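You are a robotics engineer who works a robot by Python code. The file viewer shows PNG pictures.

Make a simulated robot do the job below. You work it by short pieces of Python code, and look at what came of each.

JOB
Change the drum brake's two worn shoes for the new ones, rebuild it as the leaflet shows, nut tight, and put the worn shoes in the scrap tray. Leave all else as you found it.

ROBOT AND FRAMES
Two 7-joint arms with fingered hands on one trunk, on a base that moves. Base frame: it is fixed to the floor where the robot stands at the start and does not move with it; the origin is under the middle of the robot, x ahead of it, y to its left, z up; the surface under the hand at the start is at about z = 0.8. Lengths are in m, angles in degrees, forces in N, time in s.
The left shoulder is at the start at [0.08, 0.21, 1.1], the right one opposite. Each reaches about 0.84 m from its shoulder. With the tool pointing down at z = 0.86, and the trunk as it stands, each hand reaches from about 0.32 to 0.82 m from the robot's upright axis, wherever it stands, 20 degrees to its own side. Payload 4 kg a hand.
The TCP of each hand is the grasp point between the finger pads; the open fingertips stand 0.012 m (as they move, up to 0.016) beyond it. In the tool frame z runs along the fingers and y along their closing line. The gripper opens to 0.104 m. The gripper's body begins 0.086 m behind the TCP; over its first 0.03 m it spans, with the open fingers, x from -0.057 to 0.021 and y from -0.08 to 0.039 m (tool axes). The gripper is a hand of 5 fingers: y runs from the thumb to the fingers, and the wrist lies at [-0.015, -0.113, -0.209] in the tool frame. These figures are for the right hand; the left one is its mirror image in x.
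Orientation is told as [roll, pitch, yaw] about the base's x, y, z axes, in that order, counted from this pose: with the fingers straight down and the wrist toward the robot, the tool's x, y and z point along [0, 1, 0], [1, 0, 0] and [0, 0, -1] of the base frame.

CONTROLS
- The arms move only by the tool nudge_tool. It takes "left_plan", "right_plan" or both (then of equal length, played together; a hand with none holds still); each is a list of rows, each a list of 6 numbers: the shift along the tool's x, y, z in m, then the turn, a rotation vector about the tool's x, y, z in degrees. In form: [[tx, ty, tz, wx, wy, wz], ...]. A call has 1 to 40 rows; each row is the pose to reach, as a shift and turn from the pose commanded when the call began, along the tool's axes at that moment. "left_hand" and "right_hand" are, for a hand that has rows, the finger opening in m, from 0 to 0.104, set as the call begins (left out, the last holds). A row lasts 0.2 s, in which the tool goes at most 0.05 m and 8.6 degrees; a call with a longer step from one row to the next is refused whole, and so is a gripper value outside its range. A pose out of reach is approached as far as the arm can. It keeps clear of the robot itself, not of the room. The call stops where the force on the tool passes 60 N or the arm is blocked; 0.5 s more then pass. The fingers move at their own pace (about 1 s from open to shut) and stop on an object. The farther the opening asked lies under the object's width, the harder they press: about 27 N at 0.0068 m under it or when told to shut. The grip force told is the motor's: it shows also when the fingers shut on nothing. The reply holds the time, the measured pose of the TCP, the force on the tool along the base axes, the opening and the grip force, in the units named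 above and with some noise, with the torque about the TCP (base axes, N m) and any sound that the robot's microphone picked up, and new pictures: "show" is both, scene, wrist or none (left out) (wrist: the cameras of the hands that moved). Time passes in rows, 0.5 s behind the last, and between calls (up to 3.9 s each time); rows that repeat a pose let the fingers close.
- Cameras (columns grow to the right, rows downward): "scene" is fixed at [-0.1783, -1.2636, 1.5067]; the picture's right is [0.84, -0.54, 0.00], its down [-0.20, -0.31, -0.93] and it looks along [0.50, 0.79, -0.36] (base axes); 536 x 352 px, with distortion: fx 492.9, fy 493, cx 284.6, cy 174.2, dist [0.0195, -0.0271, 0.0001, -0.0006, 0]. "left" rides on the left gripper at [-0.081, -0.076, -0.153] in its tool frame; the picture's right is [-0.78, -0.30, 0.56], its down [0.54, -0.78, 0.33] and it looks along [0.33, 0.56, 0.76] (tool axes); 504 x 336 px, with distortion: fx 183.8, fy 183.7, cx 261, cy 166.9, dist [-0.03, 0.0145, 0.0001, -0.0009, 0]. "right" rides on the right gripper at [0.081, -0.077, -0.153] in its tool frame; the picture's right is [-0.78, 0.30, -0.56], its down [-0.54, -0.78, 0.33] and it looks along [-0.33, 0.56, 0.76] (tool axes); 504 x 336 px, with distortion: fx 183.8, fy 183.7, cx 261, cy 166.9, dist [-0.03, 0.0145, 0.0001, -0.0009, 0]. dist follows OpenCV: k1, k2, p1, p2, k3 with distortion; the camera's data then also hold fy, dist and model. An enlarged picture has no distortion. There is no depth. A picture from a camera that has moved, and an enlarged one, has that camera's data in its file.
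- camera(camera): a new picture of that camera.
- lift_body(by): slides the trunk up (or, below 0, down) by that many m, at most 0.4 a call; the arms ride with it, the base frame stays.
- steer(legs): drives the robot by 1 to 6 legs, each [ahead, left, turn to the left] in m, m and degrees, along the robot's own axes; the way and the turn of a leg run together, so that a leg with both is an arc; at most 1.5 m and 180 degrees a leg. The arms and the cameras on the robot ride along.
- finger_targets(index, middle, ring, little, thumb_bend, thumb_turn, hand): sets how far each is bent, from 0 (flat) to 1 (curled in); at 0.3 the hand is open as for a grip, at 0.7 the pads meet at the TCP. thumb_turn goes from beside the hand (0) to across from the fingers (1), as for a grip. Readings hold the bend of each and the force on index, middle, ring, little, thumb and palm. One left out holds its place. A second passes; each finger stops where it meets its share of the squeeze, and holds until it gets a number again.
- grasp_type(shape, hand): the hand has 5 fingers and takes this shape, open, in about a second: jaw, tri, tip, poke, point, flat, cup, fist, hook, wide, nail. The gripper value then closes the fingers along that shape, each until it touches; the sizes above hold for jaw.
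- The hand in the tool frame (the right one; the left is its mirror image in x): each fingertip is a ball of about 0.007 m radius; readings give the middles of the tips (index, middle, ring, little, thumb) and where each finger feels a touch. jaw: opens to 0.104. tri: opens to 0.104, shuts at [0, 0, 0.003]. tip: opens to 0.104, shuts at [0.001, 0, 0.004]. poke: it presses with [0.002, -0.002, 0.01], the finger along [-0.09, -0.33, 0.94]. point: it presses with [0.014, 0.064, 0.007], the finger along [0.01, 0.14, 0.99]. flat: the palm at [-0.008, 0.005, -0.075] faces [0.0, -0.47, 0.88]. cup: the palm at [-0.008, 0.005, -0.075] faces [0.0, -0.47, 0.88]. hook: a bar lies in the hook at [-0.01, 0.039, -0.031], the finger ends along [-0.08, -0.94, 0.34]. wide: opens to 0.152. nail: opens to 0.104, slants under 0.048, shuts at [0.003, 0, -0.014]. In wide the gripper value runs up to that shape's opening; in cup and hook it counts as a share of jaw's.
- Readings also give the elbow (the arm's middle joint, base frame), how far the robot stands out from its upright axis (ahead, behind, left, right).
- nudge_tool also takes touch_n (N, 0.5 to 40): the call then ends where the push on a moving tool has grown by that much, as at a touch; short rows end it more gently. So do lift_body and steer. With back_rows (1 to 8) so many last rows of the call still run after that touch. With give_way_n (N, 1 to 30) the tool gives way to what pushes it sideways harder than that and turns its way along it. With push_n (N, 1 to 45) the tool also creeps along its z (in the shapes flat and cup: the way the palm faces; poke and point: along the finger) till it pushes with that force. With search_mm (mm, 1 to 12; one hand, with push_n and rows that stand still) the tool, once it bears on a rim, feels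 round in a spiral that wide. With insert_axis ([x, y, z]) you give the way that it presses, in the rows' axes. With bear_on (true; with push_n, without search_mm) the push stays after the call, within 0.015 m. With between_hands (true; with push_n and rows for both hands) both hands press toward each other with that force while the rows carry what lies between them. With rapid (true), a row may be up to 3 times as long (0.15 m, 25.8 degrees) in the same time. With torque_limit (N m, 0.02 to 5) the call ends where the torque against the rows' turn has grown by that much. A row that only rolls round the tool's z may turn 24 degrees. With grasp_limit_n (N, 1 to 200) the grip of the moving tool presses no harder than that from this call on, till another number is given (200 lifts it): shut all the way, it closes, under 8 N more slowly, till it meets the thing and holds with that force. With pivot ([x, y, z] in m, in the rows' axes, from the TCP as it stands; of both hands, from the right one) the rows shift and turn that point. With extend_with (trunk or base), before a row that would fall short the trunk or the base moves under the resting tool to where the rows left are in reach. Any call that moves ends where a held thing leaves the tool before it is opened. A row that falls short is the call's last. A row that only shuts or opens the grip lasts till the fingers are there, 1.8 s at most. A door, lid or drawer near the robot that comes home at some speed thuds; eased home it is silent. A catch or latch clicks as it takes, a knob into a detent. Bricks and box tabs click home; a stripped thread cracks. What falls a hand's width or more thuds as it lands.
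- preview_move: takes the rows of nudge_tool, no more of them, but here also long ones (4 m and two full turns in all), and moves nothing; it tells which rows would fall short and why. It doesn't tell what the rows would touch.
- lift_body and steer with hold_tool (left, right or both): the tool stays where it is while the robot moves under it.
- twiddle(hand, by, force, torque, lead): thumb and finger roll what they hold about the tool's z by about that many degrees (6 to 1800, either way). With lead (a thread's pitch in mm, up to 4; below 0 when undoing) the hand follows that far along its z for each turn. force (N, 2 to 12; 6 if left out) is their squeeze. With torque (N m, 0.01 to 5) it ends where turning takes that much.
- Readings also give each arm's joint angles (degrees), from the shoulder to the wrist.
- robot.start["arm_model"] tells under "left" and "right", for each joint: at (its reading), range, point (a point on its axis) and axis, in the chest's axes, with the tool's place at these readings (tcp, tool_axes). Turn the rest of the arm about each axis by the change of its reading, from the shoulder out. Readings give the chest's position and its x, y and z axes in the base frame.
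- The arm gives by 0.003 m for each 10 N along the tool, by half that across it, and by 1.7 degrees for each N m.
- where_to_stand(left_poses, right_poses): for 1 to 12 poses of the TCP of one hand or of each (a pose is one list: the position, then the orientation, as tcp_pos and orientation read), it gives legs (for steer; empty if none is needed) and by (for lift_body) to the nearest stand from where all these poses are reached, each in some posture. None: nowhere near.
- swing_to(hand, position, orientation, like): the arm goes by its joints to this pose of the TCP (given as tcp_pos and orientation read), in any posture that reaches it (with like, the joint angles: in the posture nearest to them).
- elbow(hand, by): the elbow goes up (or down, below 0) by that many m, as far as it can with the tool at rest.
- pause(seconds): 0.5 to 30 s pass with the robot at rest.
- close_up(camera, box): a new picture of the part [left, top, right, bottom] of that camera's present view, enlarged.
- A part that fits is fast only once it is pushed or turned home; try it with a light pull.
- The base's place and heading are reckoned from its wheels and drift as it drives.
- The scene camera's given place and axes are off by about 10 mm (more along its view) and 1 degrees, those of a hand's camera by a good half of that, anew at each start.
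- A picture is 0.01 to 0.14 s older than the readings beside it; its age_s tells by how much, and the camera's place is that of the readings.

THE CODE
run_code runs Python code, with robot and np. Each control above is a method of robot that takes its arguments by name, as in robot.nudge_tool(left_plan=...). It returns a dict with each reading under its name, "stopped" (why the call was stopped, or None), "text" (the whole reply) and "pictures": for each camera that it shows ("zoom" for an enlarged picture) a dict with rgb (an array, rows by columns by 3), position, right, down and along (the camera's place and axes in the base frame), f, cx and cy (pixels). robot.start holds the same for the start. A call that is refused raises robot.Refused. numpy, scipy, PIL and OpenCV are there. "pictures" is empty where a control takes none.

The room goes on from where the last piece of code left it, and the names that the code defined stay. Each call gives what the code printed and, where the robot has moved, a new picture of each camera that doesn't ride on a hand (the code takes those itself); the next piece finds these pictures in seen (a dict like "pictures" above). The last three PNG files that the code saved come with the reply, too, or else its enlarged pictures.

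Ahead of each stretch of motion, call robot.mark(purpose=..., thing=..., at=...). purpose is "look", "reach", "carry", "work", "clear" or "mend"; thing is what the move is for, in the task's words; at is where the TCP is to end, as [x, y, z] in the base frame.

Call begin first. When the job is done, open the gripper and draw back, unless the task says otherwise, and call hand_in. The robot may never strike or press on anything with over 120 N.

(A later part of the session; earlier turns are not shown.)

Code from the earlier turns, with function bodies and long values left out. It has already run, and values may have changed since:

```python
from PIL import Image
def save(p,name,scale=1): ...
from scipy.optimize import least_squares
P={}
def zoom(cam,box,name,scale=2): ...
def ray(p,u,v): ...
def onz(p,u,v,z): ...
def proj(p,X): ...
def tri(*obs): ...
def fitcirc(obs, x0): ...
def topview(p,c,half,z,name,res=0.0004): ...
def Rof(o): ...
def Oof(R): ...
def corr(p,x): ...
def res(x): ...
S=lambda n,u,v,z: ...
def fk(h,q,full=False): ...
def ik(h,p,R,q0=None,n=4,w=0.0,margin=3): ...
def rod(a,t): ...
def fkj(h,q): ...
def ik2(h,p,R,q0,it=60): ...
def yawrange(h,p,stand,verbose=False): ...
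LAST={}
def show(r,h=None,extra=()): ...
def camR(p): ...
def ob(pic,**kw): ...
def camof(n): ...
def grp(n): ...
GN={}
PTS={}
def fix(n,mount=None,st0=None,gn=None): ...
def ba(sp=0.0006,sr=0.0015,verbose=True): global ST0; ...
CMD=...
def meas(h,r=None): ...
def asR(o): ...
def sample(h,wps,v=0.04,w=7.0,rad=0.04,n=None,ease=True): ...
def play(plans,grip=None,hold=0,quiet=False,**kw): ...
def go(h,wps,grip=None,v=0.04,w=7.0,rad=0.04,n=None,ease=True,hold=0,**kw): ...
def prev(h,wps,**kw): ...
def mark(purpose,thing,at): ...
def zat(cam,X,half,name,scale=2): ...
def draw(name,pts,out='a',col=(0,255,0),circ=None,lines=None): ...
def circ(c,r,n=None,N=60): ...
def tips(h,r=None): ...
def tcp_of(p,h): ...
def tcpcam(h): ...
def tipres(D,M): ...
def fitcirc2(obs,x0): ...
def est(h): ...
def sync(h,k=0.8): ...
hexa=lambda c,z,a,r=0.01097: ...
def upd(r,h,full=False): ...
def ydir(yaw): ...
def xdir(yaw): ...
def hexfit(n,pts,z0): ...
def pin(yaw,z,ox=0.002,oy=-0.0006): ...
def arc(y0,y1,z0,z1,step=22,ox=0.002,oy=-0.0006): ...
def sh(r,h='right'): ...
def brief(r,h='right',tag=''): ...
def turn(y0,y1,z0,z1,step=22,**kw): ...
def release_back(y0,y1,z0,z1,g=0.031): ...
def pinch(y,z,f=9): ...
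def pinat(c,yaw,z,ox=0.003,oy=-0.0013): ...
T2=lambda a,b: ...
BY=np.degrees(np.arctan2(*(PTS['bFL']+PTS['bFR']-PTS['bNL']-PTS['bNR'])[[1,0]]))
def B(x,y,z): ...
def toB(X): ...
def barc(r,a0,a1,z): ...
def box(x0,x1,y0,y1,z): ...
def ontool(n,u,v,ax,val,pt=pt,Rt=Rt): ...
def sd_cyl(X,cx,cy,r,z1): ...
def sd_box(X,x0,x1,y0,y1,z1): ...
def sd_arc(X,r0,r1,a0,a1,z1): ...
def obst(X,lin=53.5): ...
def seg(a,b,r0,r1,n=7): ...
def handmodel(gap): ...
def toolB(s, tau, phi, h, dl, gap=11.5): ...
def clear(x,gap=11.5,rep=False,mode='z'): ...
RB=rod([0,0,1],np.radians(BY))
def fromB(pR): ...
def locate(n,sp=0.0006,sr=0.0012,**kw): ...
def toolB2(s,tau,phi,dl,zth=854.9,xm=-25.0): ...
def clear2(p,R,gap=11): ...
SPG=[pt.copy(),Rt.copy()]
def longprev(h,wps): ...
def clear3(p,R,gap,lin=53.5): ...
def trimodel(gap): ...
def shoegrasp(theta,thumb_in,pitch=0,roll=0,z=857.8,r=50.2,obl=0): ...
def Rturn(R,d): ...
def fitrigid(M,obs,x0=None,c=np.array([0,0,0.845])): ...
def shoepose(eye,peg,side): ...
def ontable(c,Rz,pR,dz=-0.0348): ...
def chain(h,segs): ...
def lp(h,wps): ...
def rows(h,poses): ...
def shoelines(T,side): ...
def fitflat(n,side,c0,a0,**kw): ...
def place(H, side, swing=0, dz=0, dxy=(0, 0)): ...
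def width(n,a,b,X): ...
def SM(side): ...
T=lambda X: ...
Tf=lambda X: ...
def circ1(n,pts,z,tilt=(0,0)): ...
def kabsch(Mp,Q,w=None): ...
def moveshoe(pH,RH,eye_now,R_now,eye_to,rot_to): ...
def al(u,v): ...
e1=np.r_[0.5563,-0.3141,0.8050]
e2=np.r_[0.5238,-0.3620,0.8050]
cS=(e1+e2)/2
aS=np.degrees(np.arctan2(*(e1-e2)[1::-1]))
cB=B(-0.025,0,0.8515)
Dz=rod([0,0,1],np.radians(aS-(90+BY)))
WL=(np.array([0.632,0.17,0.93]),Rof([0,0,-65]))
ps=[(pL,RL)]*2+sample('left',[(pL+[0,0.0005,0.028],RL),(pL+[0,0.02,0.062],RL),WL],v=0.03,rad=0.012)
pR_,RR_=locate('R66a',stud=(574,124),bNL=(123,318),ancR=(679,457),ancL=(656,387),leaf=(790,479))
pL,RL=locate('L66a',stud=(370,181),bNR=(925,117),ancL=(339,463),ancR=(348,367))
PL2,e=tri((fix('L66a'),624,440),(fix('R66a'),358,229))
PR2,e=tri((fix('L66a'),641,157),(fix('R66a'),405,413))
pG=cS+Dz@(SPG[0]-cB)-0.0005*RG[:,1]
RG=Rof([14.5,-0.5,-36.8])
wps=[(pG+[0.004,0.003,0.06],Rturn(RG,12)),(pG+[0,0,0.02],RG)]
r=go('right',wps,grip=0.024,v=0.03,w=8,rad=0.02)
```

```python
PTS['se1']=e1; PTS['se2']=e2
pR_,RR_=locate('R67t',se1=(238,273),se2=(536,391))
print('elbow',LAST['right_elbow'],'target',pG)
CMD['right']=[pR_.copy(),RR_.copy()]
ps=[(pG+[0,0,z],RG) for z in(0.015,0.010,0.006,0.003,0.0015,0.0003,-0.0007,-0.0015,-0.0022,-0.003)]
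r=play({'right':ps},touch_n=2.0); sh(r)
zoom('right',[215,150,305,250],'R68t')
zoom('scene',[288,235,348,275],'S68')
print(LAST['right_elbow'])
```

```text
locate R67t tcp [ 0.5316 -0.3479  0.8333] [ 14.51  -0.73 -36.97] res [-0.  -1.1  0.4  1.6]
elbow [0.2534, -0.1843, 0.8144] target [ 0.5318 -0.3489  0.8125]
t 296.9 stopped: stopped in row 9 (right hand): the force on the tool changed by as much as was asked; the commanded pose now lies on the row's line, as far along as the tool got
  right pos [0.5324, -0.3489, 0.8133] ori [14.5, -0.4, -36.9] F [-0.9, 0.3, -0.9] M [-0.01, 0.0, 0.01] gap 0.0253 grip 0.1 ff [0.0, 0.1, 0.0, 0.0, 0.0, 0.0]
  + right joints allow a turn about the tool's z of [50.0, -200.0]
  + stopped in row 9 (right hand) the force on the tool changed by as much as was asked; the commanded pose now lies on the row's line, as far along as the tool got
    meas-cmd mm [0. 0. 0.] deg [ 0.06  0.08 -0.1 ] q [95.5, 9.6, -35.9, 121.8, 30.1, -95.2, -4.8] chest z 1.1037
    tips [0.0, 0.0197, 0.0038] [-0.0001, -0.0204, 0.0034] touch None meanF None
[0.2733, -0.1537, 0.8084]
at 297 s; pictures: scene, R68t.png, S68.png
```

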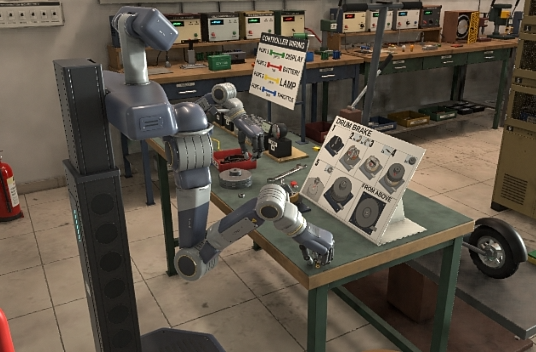

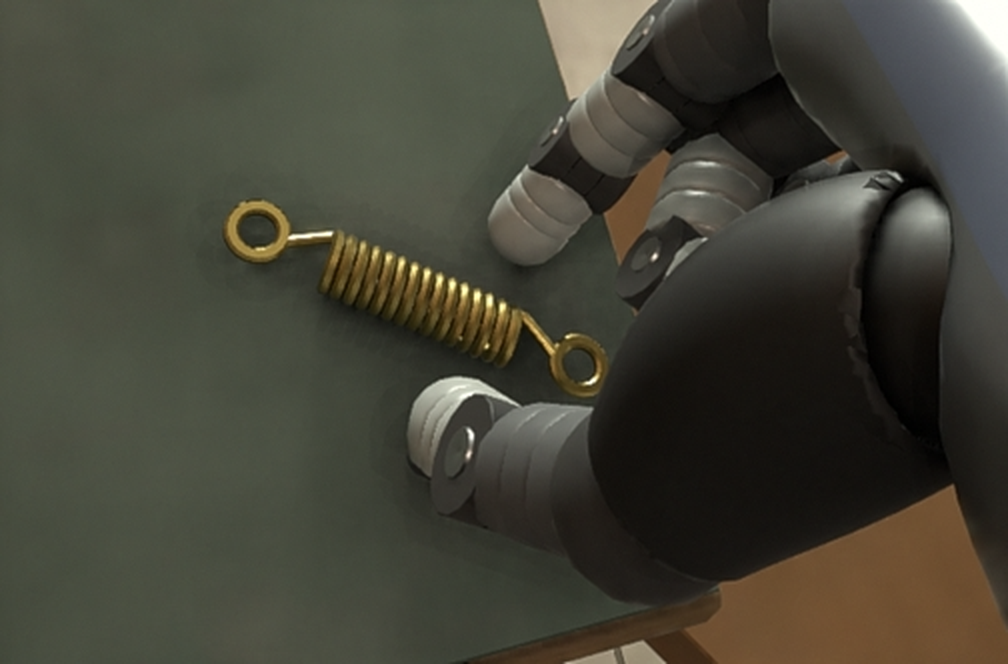

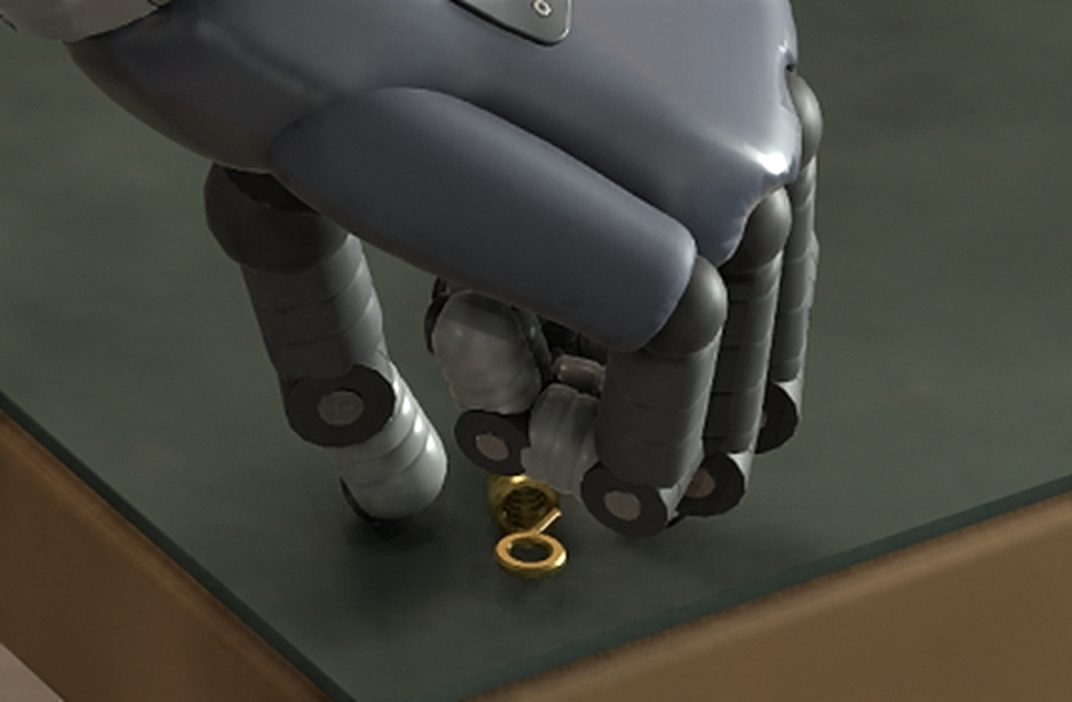

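```python
pR_,RR_=locate('R68t',se1=(257,231),se2=(579,364))
CMD['right']=[pR_.copy(),RR_.copy()]
print('spring centre in tool',RR_.T@(cS-pR_)*1000)
r=play({'right':[(pR_,RR_)]},{'right':0.0},hold=1,grasp_limit_n=6); sh(r)
zoom('right',[215,150,305,250],'R69t')
zoom('scene',[288,235,348,275],'S69')
```

```text
locate R68t tcp [ 0.5327 -0.3486  0.813 ] [ 14.49  -0.38 -36.79] res [-0.1  0.1  0.3  0.8]
spring centre in tool [10.4313 -0.4735 10.9436]
t 298.4 stopped: None
  right pos [0.5316, -0.348, 0.8134] ori [14.5, -0.5, -36.9] F [-0.1, 1.4, 0.9] M [0.01, -0.04, -0.05] gap 0.0083 grip 6.0 ff [5.1, 0.0, 0.0, 0.0, 4.8, 0.0]
  + left_mean force [0.23, 0.03, -0.02]
  + right_mean force [0.07, -0.16, 0.99]
  + right_touch [[-0.0008, 0.0045, 0.0049], None, None, None, [0.0001, -0.006, 0.0044]]
  + right joints allow a turn about the tool's z of [50.0, -200.0]
    meas-cmd mm [-1.1  0.6  0.4] deg [-0.06 -0.1  -0.11] q [95.7, 9.4, -35.9, 121.8, 30.1, -95.2, -5.0] chest z 1.1037
    tips [0.001, 0.0095, 0.0041] [0.0007, -0.012, 0.0023] touch [[-0.0008, 0.0045, 0.0049], None, None, None, [0.0001, -0.006, 0.0044]] meanF [0.07, -0.16, 0.99]
at 298 s; pictures: scene, R69t.png, S69.png
```

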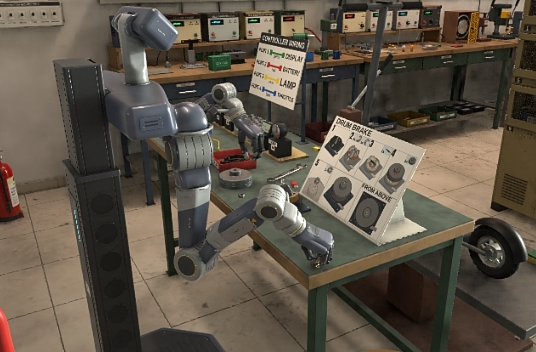

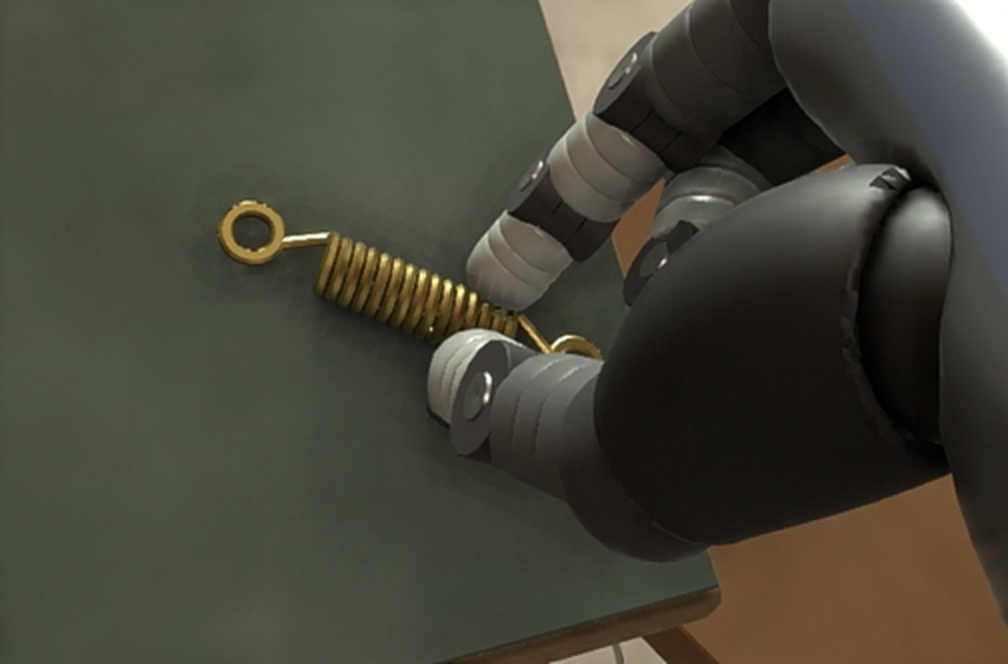

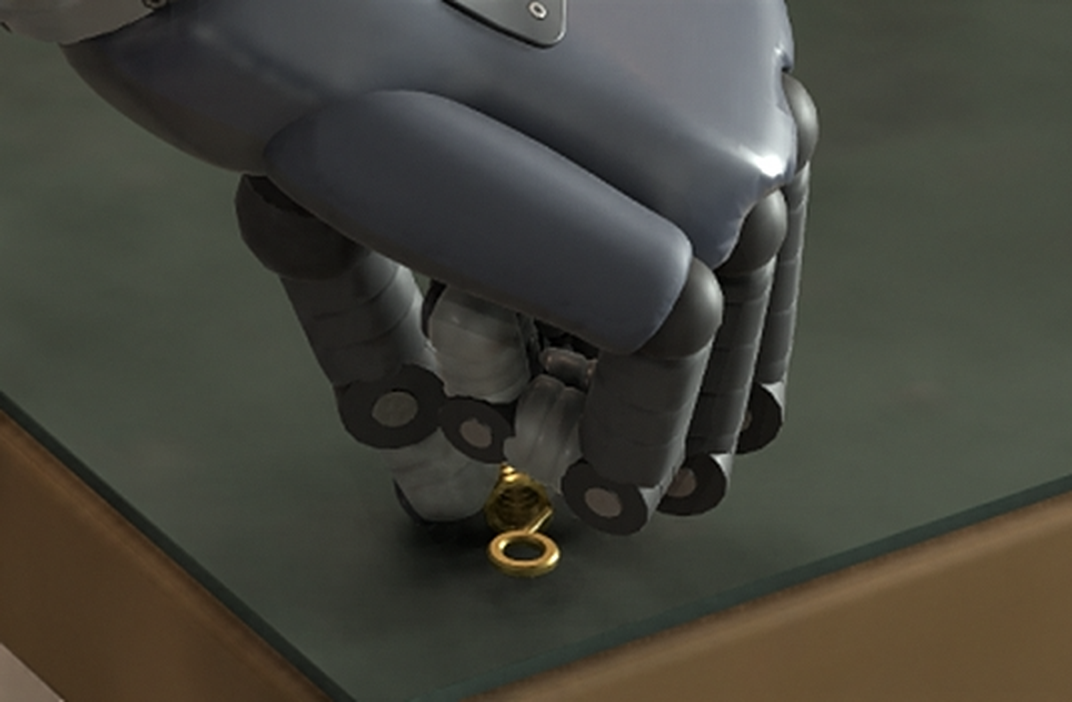

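```python
GN[grp('R69t')]=np.zeros(6)
p69,R69=tcp_of(P['R69t'],'right')
dz=pR_[2]-p69[2]
f1=onz(fix('R69t'),251,232,0.805-dz); f2=onz(fix('R69t'),575,364,0.805-dz)
E1=R69.T@(f1-p69); E2=R69.T@(f2-p69); print(E1*1000,E2*1000,np.linalg.norm(E1-E2))
def springpose(E1,E2,zeye,pitch=-1.0,tilt=0.0):
    """hand pose with eye 1 at the left peg and eye 2 at the right one"""
    a=np.r_[PL2[:2],zeye+tilt*0.029]; b=np.r_[PR2[:2],zeye-tilt*0.029]
    def f(x): R=Rof([x[3],pitch,x[4]]); return np.r_[x[:3]+R@E1-a,x[:3]+R@E2-b]*1000
    s=least_squares(f,[0.62,-0.015,0.86,15,-5],x_scale=[0.001]*3+[1,1]); return s.x[:3],Rof([s.x[3],pitch,s.x[4]])
pS,RS=springpose(E1,E2,0.8517); print(pS,Oof(RS),toB(pS)*1000,clear2(toB(pS)*1000,RB.T@RS,9))
wps=[(pR_+[0,0,0.03],None),(pR_+[0.025,0.06,0.09],Rturn(RR_,8)),((0.60,-0.10,0.94),RS),(pS+[-0.002,-0.005,0.055],RS),(pS+[0,-0.001,0.018],RS)]
r=prev('right',wps,v=0.03,rad=0.02)
for p,R in sample('right',wps,v=0.03,rad=0.02)[-8:]: print(toB(p).round(4),clear2(toB(p)*1000,RB.T@R,9))
```

```text
[39.183  -2.3441 18.4097] [-16.801    0.6582   3.8956] 0.05791264907309186
[ 0.6226 -0.0148  0.8597] [14.5862 -1.     -6.2484] [-25.2426 -13.2994 859.6884] {'index-spindle': 1.0, 'index-stud': 2.4, 'thumb-rim': 1.0}
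17 rows: every row is in reach
right fingertips at the last pose, as now bent (base frame): [[0.631, -0.014, 0.873], [0.615, -0.035, 0.924], [0.61, -0.054, 0.928], [0.607, -0.065, 0.931], [0.611, -0.014, 0.875]]
[-0.0525 -0.1514  0.9299] {}
[-0.0477 -0.1236  0.9353] {}
[-0.0426 -0.0955  0.9372] {}
[-0.0372 -0.0683  0.9302] {}
[-0.0317 -0.0414  0.9219] {}
[-0.0269 -0.0193  0.9057] {}
[-0.0256 -0.0152  0.8862] {}
[-0.0252 -0.0143  0.8777] {}
at 298 s; pictures: scene
```

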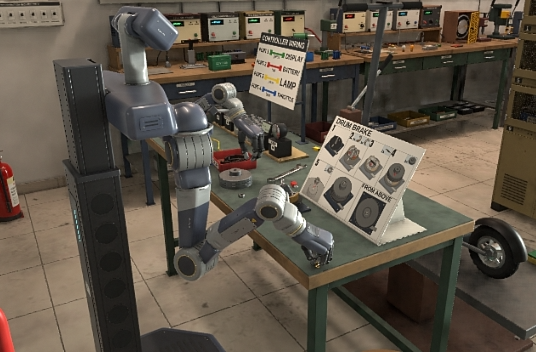

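```python
wps=[(pR_+[0,0,0.03],None),(pR_+[0.025,0.06,0.09],Rturn(RR_,8)),((0.60,-0.10,0.94),RS),(pS+[-0.004,-0.007,0.055],RS),(pS+[-0.0015,-0.003,0.017],RS)]
mark('carry','spring',pS)
r=go('right',wps,v=0.03,rad=0.02); sh(r); print(r['right_elbow'])
zoom('right',[215,150,305,250],'R70t')
zat('left',B(-0.02,0.0,0.865),42,'L70a')
```

```text
t 299.6 stopped: stopped in row 4 (right hand): the held thing left the tool; the commanded pose is now the measured one
  right pos [0.5376, -0.3355, 0.852] ori [14.2, -0.4, -34.7] F [-0.5, -0.4, -0.1] M [0.01, 0.01, -0.03] gap 0.0 grip 5.6 ff [0.0, 0.0, 0.0, 0.0, 0.0, 0.0]
  + right joints allow a turn about the tool's z of [40.0, -210.0]
  + stopped in row 4 (right hand) the held thing left the tool; the commanded pose is now the measured one
    meas-cmd mm [0. 0. 0.] deg [0. 0. 0.] q [89.9, 17.1, -32.8, 125.3, 33.8, -102.7, 2.5] chest z 1.1039
    tips [0.0022, 0.0038, 0.0043] [-0.0006, -0.0078, 0.0032] touch None meanF None
[0.2773, -0.1904, 0.8164]
at 300 s; pictures: scene, R70t.png, L70a.png
```

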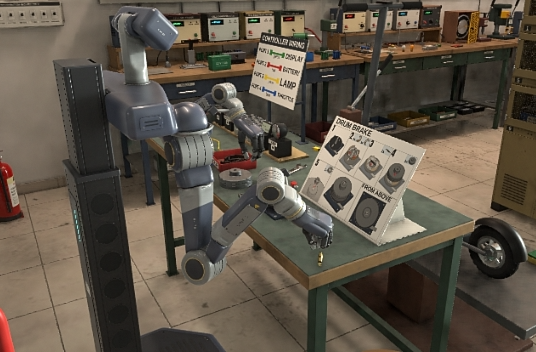

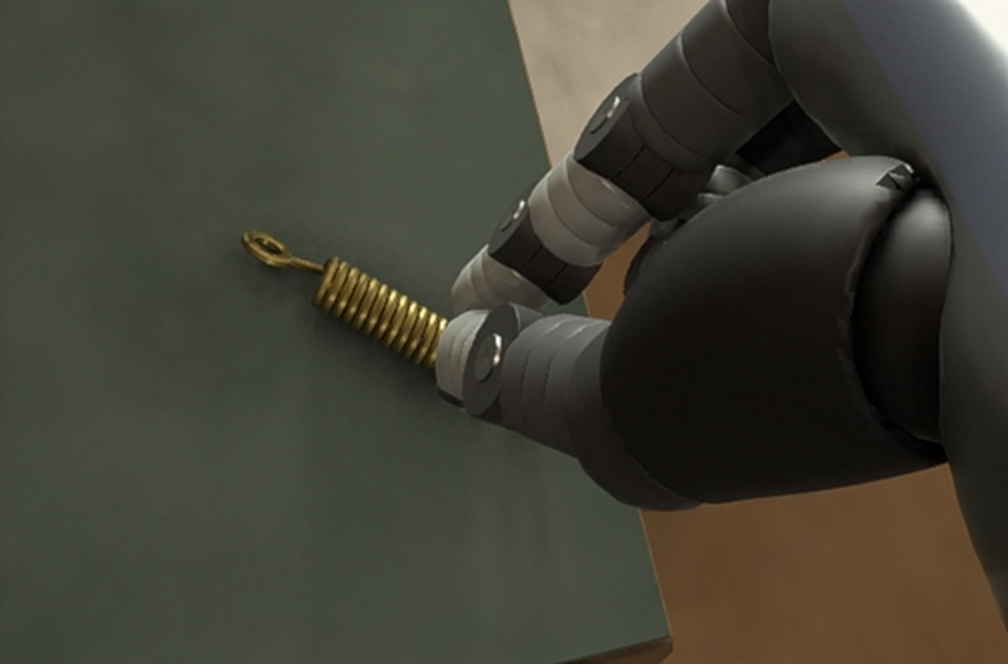

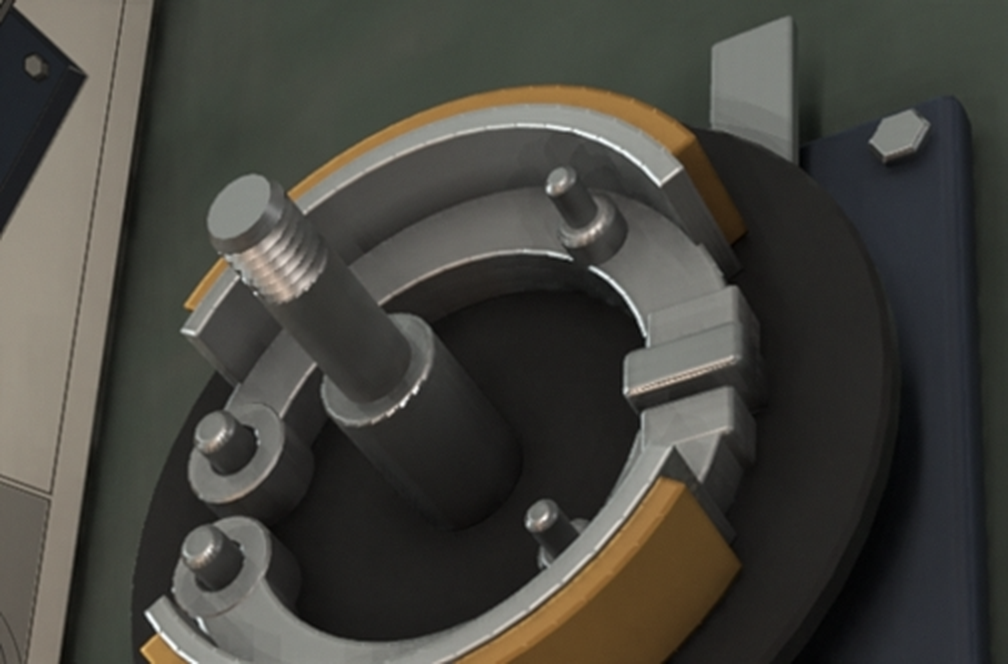

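```python
zoom('scene',[300,243,342,271],'S70')
zoom('right',[215,150,305,250],'R70u')
zoom('right',[222,176,268,212],'R70v')
```

```text
at 300 s; pictures: S70.png, R70u.png, R70v.png
```

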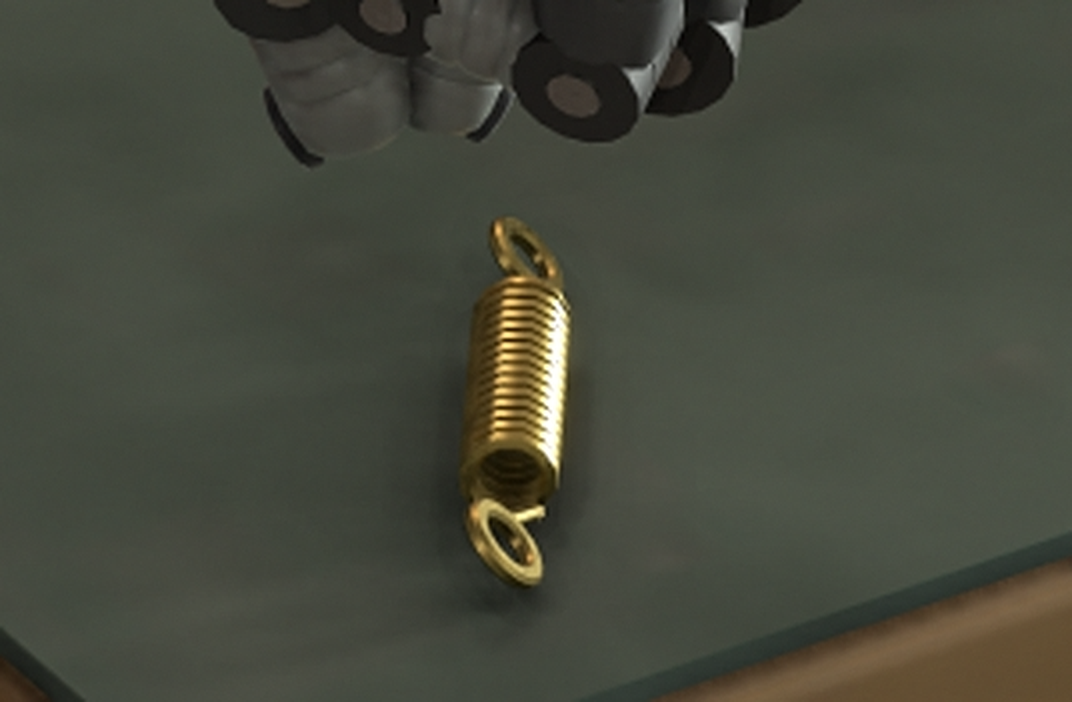

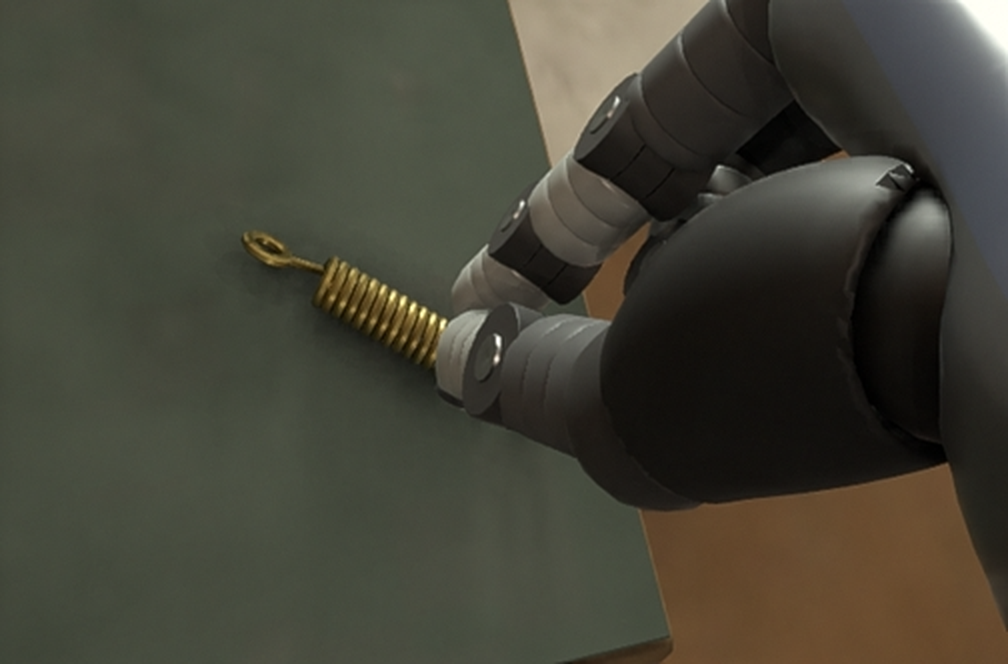

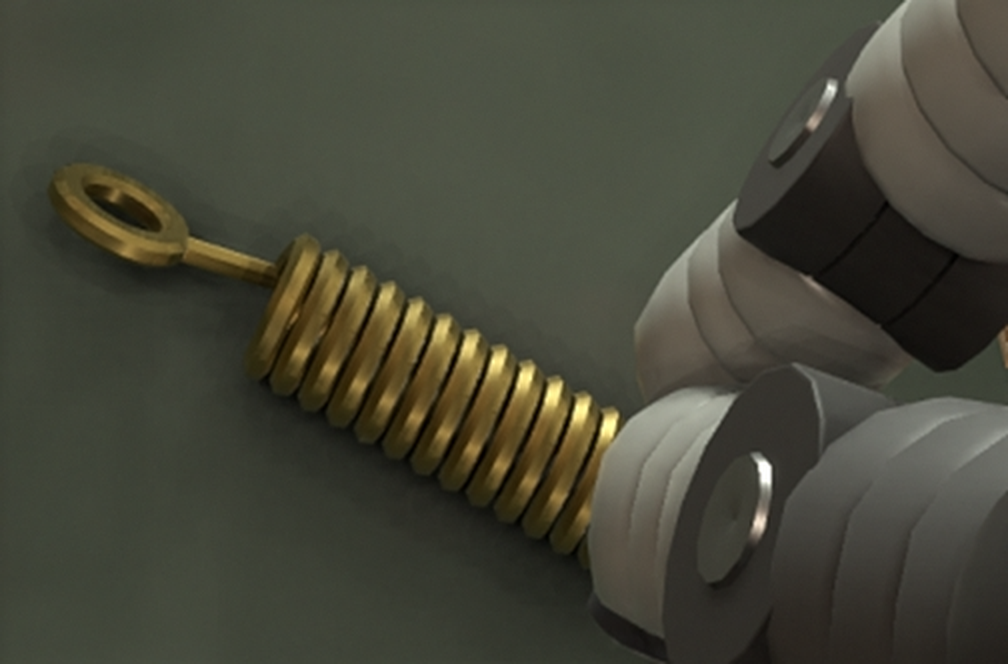

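```python
a1,er=tri((fix('R70v'),120,208),(fix('S70'),526,256)); print(a1,er)
b1=onz(fix('S70'),505,541,0.805); a1s=onz(fix('S70'),526,256,0.805); print(a1s,b1,np.linalg.norm(a1s-b1),onz(fix('R70v'),120,208,0.805))
def eyecirc(c,ax,rollv,r):
    n=rod(ax,np.radians(rollv))@np.array([0,0,1.]); return circ(c,r,n)
ax=(a1s-b1)/np.linalg.norm(a1s-b1); print(np.degrees(np.arctan2(ax[1],ax[0])))
ims=[]
for rv in (45,52,60):
    draw('S70',[],'t',lines=[eyecirc(c,ax,rv,r) for c in(a1s,b1) for r in(0.0043,)]); ims.append(np.array(Image.open('t.png'))[190:610,430:610])
Image.fromarray(np.hstack(ims)).resize((1080,840),Image.LANCZOS).save('a.png')
save(P['R49t'],'b.png',2)
save(P['R24s'],'c.png',2)
```

```text
[ 0.5722 -0.3116  0.8042] [0.0, 0.0]
[ 0.5713 -0.3127  0.805 ] [ 0.5342 -0.3575  0.805 ] 0.058123021196259894 [ 0.5719 -0.3114  0.805 ]
50.37999307094004
at 300 s; pictures: a.png, b.png, c.png
```

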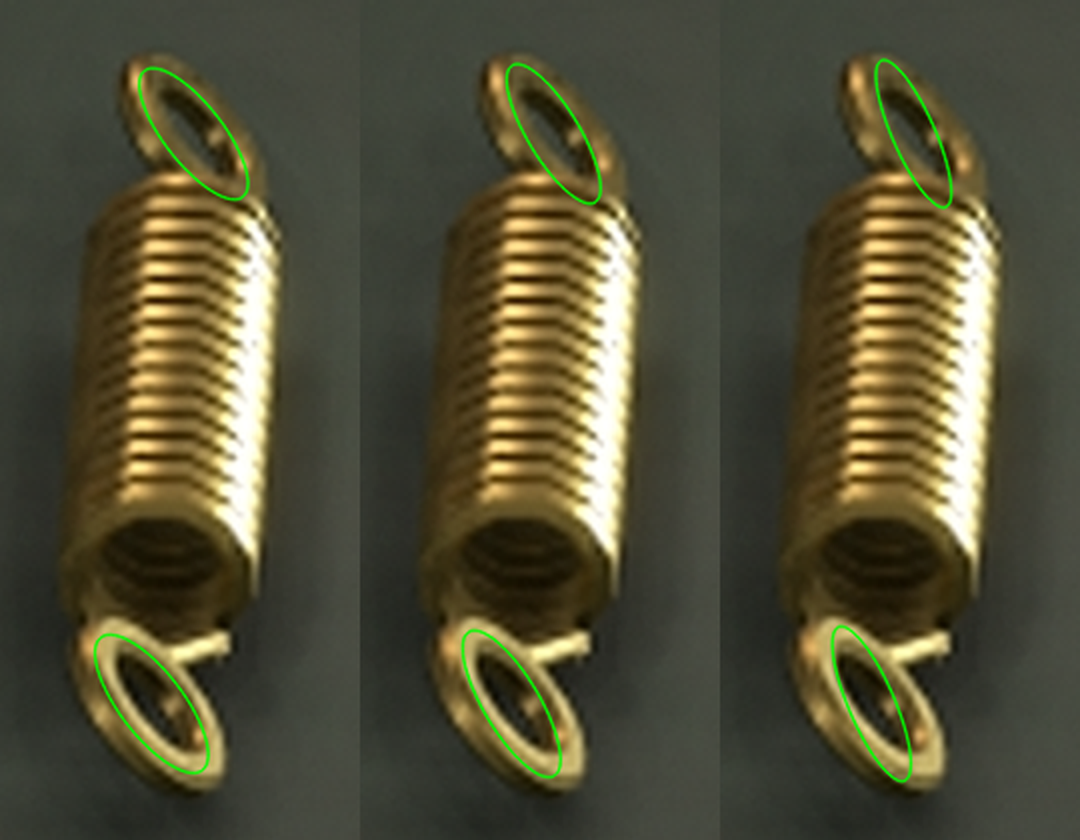

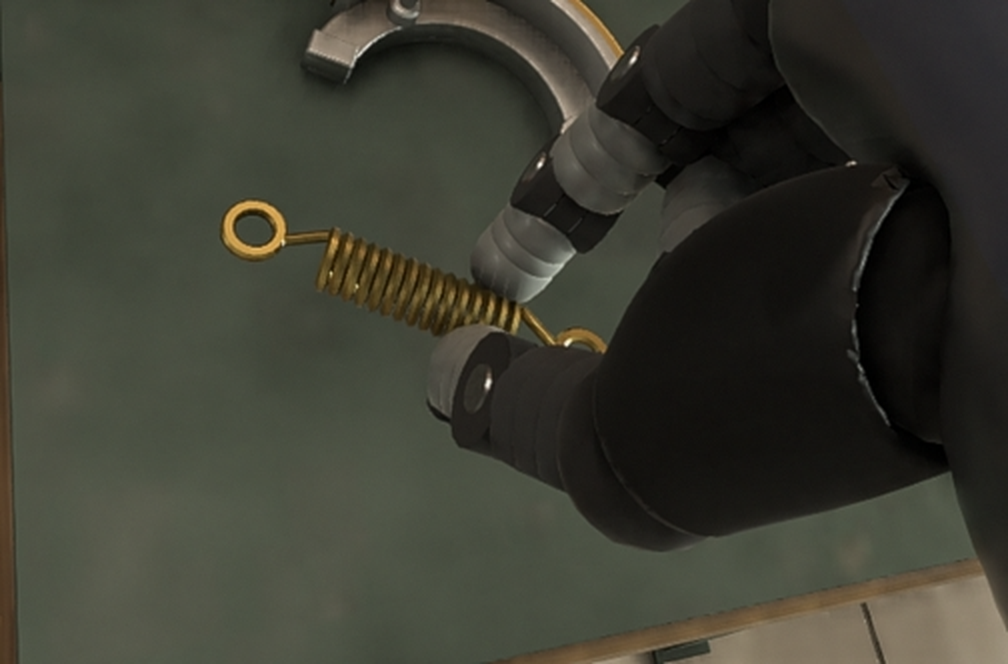

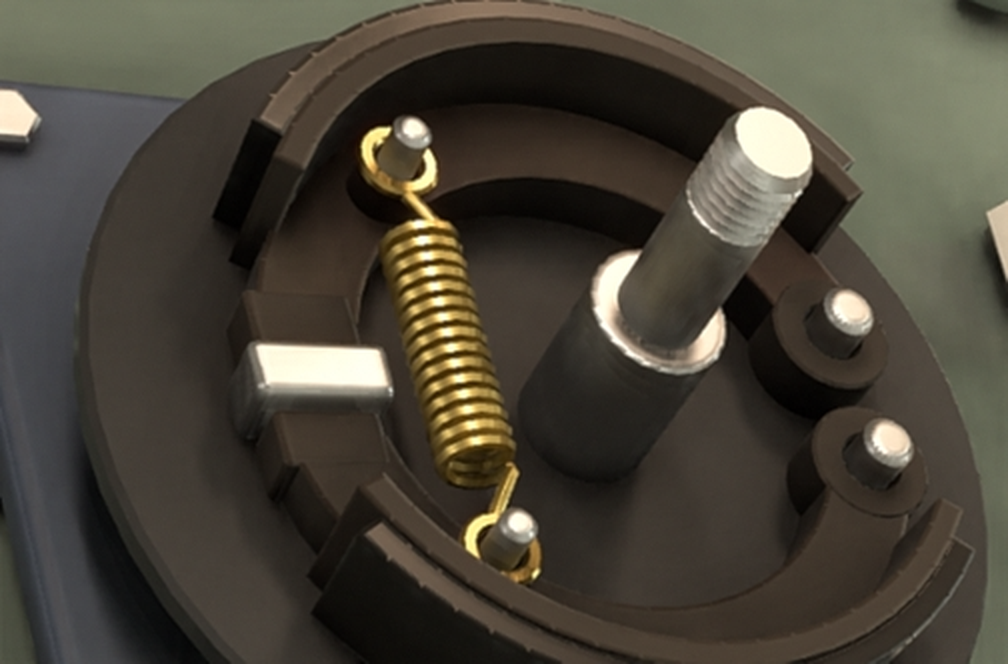

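```python
def inhand(s,roll,obl,depth=None):
    """spring along +y (eye 1 at +29), centre at origin; hand rolled by roll, yawed by obl; returns eyes in the tool frame (mm)"""
    R=Rof([roll,0,obl]); h=(10.8*np.cos(np.radians(roll))+5.5*abs(np.sin(np.radians(roll)))+0.8+0.2)-5.2
    c=R@np.array([0.3,-0.6,3.6]); p=np.array([-c[0],-s-c[1],h])
    return R.T@(np.array([0,29,0])-p),R.T@(np.array([0,-29,0])-p),h
for s_,roll,obl,zR,zL,pit in [(13,0,0,854,859,0),(13,0,-4,854,859,0),(13,0,-7,854,859,0),(12,0,-7,854,859,0),(13,4,-4,854,859,0),(12,4,-4,854,859,0),(12,4,-7,854,859,0),(12,4,-4,853,858,0),(12,4,-4,856,858,0),(11,4,-7,854,858,0),(12,4,-4,854,859,-5),(12,4,-4,854,859,5),(12,6,-4,854,858,0)]:
    a,b,h=inhand(s_,roll,obl)
    p,R=springpose(a/1000,b/1000,(zR+zL)/2000,pit,(zL-zR)/58)
    print(s_,roll,obl,zR,zL,pit,'h',round(h,1),(toB(p)*1000).round(1),Oof(RB.T@R).round(1),clear2(toB(p)*1000,RB.T@R,9),clear2(toB(p)*1000,RB.T@R,13))
```

```text
13 0 0 854 859 0 h 6.6 [-24.6 -13.5 861.9] [ 5.   0.  -0.4] {'index-spindle': -0.1, 'index-stud': -0.1, 'thumb-rim': 0.9} {'index-spindle': -1.0, 'index-stud': -0.6, 'thumb-rim': 0.4}
13 0 -4 854 859 0 h 6.6 [-24.7 -13.5 861.9] [ 5.   0.  -4.4] {'index-spindle': 0.9, 'index-stud': 1.2, 'thumb-rim': 1.7} {'index-spindle': 0.2, 'index-stud': 1.0, 'thumb-rim': 1.4}
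13 0 -7 854 859 0 h 6.6 [-24.8 -13.5 861.9] [ 5.   0.  -7.4] {'index-spindle': 1.7, 'index-stud': 2.3, 'thumb-rim': 2.3} {'index-spindle': 1.1, 'index-stud': 2.1, 'thumb-rim': 2.1}
12 0 -7 854 859 0 h 6.6 [-24.7 -12.5 862. ] [ 5.   0.  -7.4] {'index-spindle': 0.9, 'index-stud': 1.4} {'index-spindle': 0.2, 'index-stud': 1.2}
13 4 -4 854 859 0 h 7.0 [-24.7 -13.8 862.3] [ 9.   0.  -4.4] {'index-spindle': 1.4, 'index-stud': 2.1, 'thumb-rim': 1.7} {'index-spindle': 0.7, 'index-stud': 1.9, 'thumb-rim': 1.4}
12 4 -4 854 859 0 h 7.0 [-24.7 -12.8 862.3] [ 9.   0.  -4.4] {'index-spindle': 0.6, 'index-stud': 1.2, 'thumb-rim': 2.6} {'index-spindle': -0.2, 'index-stud': 0.9, 'thumb-rim': 2.3}
12 4 -7 854 859 0 h 7.0 [-24.8 -12.8 862.3] [ 9.   0.  -7.4] {'index-spindle': 1.4, 'index-stud': 2.3} {'index-spindle': 0.7, 'index-stud': 2.1}
12 4 -4 853 858 0 h 7.0 [-24.7 -12.8 861.3] [ 9.   0.  -4.4] {'index-spindle': 0.4, 'index-stud': 1.2, 'thumb-rim': 2.2} {'index-spindle': -0.3, 'index-stud': 0.9, 'thumb-rim': 2.2}
12 4 -4 856 858 0 h 7.0 [-24.7 -12.5 863.5] [ 6.   0.  -4.4] {'index-spindle': 0.5, 'index-stud': 0.4, 'thumb-rim': 2.9} {'index-spindle': -0.3, 'index-stud': 0.1, 'thumb-rim': 2.7}
11 4 -7 854 858 0 h 7.0 [-24.8 -11.7 862.1] [ 8.   0.  -7.4] {'index-spindle': 0.4, 'index-stud': 1.1} {'index-spindle': -0.3, 'index-stud': 0.8}
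12 4 -4 854 859 -5 h 7.0 [-25.3 -12.8 862.4] [ 9.3 -5.  -4.9] {'index-spindle': 1.5, 'index-stud': 1.9, 'thumb-rim': 2.2} {'index-spindle': 0.6, 'index-stud': 1.4, 'thumb-rim': 2.3}
12 4 -4 854 859 5 h 7.0 [-24.1 -12.8 862.3] [ 8.6  5.  -4. ] {'index-spindle': -0.3, 'index-stud': 0.7, 'thumb-rim': 2.8} {'index-spindle': -0.8, 'index-stud': 0.5, 'thumb-rim': 2.5}
12 6 -4 854 858 0 h 7.1 [-24.7 -12.8 862.2] [10.   0.  -4.4] {'index-spindle': 0.6, 'index-stud': 1.4, 'thumb-rim': 2.5} {'index-spindle': -0.1, 'index-stud': 1.1, 'thumb-rim': 2.4}
at 300 s; pictures: none, as the robot has not moved
```

```python
e1=np.array([0.5717,-0.3120,0.805]); ax=np.array([np.cos(np.radians(50.4)),np.sin(np.radians(50.4)),0]); e2=e1-0.058*ax; cS=(e1+e2)/2
nrm=np.array([ax[1],-ax[0],0])   # toward the index side
PTS['se1']=e1; PTS['se2']=e2
sync('right',1.0)
RG=Rof([2,0,50.4-90-4])
tipI=np.array([0.0,0.0197,0.0038])
pr=np.r_[(cS-0.008*ax+0.002*nrm-RG@tipI)[:2],0.8235]; print(pr)
mark('mend','spring (roll its eyes flat)',pr)
r=go('right',[(pr+[0,0,0.012],RG),(pr,RG)],grip=0.024,v=0.012,w=4,rad=0.01); sh(r)
zoom('right',[215,150,305,250],'R71t')
zoom('scene',[300,243,342,271],'S71')
```

```text
est right [ 0.5379 -0.3354  0.852 ] [ 14.23  -0.33 -34.72]
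[ 0.5353 -0.3283  0.8235]
t 301.7 stopped: None
  right pos [0.5347, -0.329, 0.8239] ori [2.2, -0.2, -43.9] F [0.7, -0.7, -0.1] M [0.0, 0.01, -0.02] gap 0.0255 grip 0.1 ff [0.0, 0.1, 0.0, 0.1, 0.1, 0.0]
  + right joints allow a turn about the tool's z of [40.0, -230.0]
    meas-cmd mm [-0.6 -0.7  0.4] deg [ 0.01 -0.28 -0.3 ] q [84.4, 8.1, -41.9, 129.7, 5.6, -98.2, 6.2] chest z 1.1039
    tips [-0.0001, 0.0195, 0.0033] [-0.0002, -0.0196, 0.0027] touch None meanF None
at 302 s; pictures: scene, R71t.png, S71.png
```

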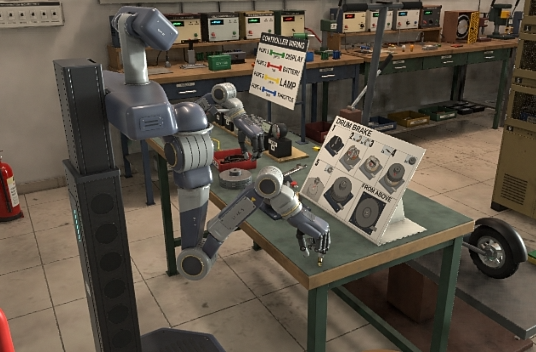

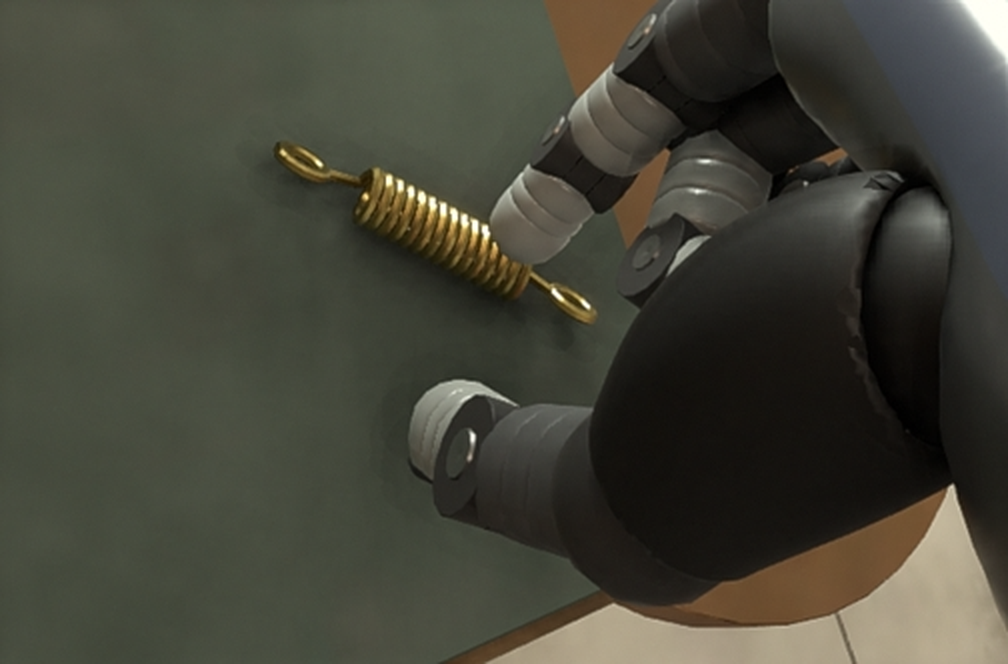

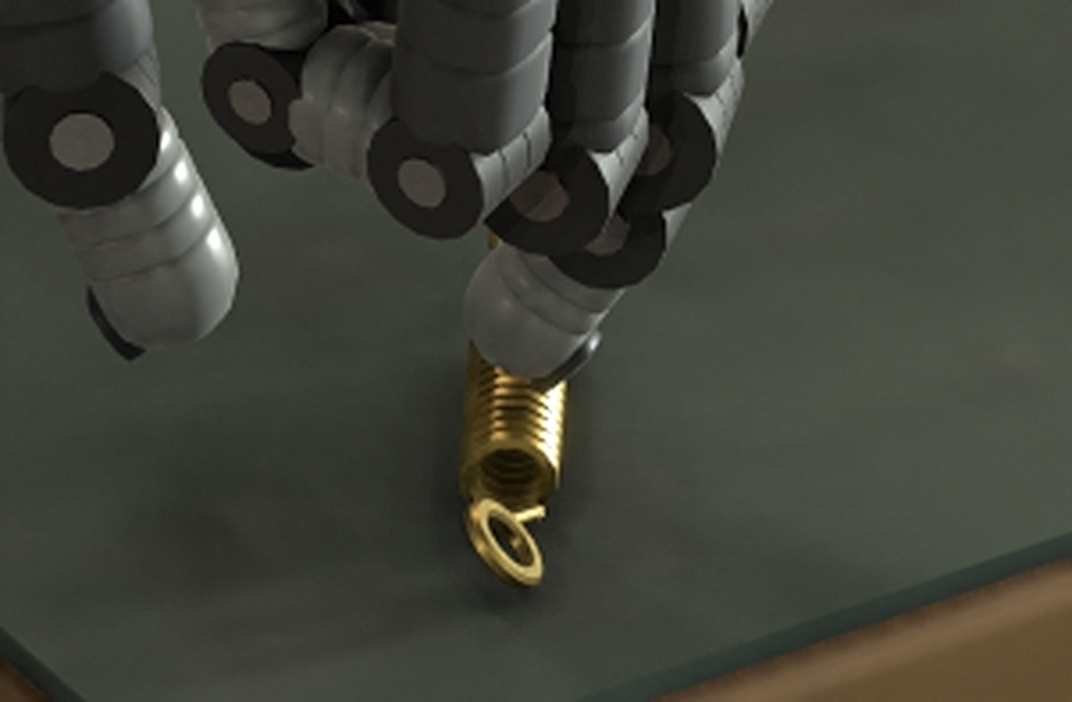

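```python
pR_,RR_=locate('R71t',se1=(302,162),se2=(571,304))
CMD['right']=[pR_.copy(),RR_.copy()]
t=pR_+RR_@tipI; print('index offset',(t-cS)@nrm*1000,(t-cS)@ax*1000,(t[2]-0.805)*1000)
p0=pR_+nrm*(0.0033-(t-cS)@nrm)
ps=[(p0-[0,0,0.001],RR_)]*3+[(p0-[0,0,0.001]-nrm*d,RR_) for d in(0.001,0.003,0.005,0.007,0.0085,0.009)]
r=play({'right':ps},push_n=2.5); sh(r)
zoom('right',[215,150,305,250],'R72t')
zoom('scene',[300,243,342,271],'S72')
```

```text
locate R71t tcp [ 0.5354 -0.3289  0.8243] [  2.29  -0.06 -43.79] res [-1.9  0.2  1.2 -0.3]
index offset 2.489078633057339 -8.422976510074674 15.55071391213636
t 303.9 stopped: None
  right pos [0.5282, -0.324, 0.8214] ori [2.3, -0.5, -43.8] F [1.1, -0.7, 3.1] M [-0.06, -0.03, 0.02] gap 0.0243 grip 0.1 ff [3.1, 0.0, 0.0, 0.0, 0.0, 0.0]
  + right_touch [[0.0027, 0.0205, 0.0118], None, None, None, None]
  + right joints allow a turn about the tool's z of [40.0, -230.0]
    meas-cmd mm [0. 0. 0.] deg [-0.3  -0.33 -0.01] q [84.9, 5.3, -41.6, 131.1, 4.5, -97.4, 4.3] chest z 1.1039
    tips [0.0004, 0.0174, 0.0042] [-0.0002, -0.0196, 0.0027] touch [[0.0027, 0.0205, 0.0118], None, None, None, None] meanF None
at 304 s; pictures: scene, R72t.png, S72.png
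```

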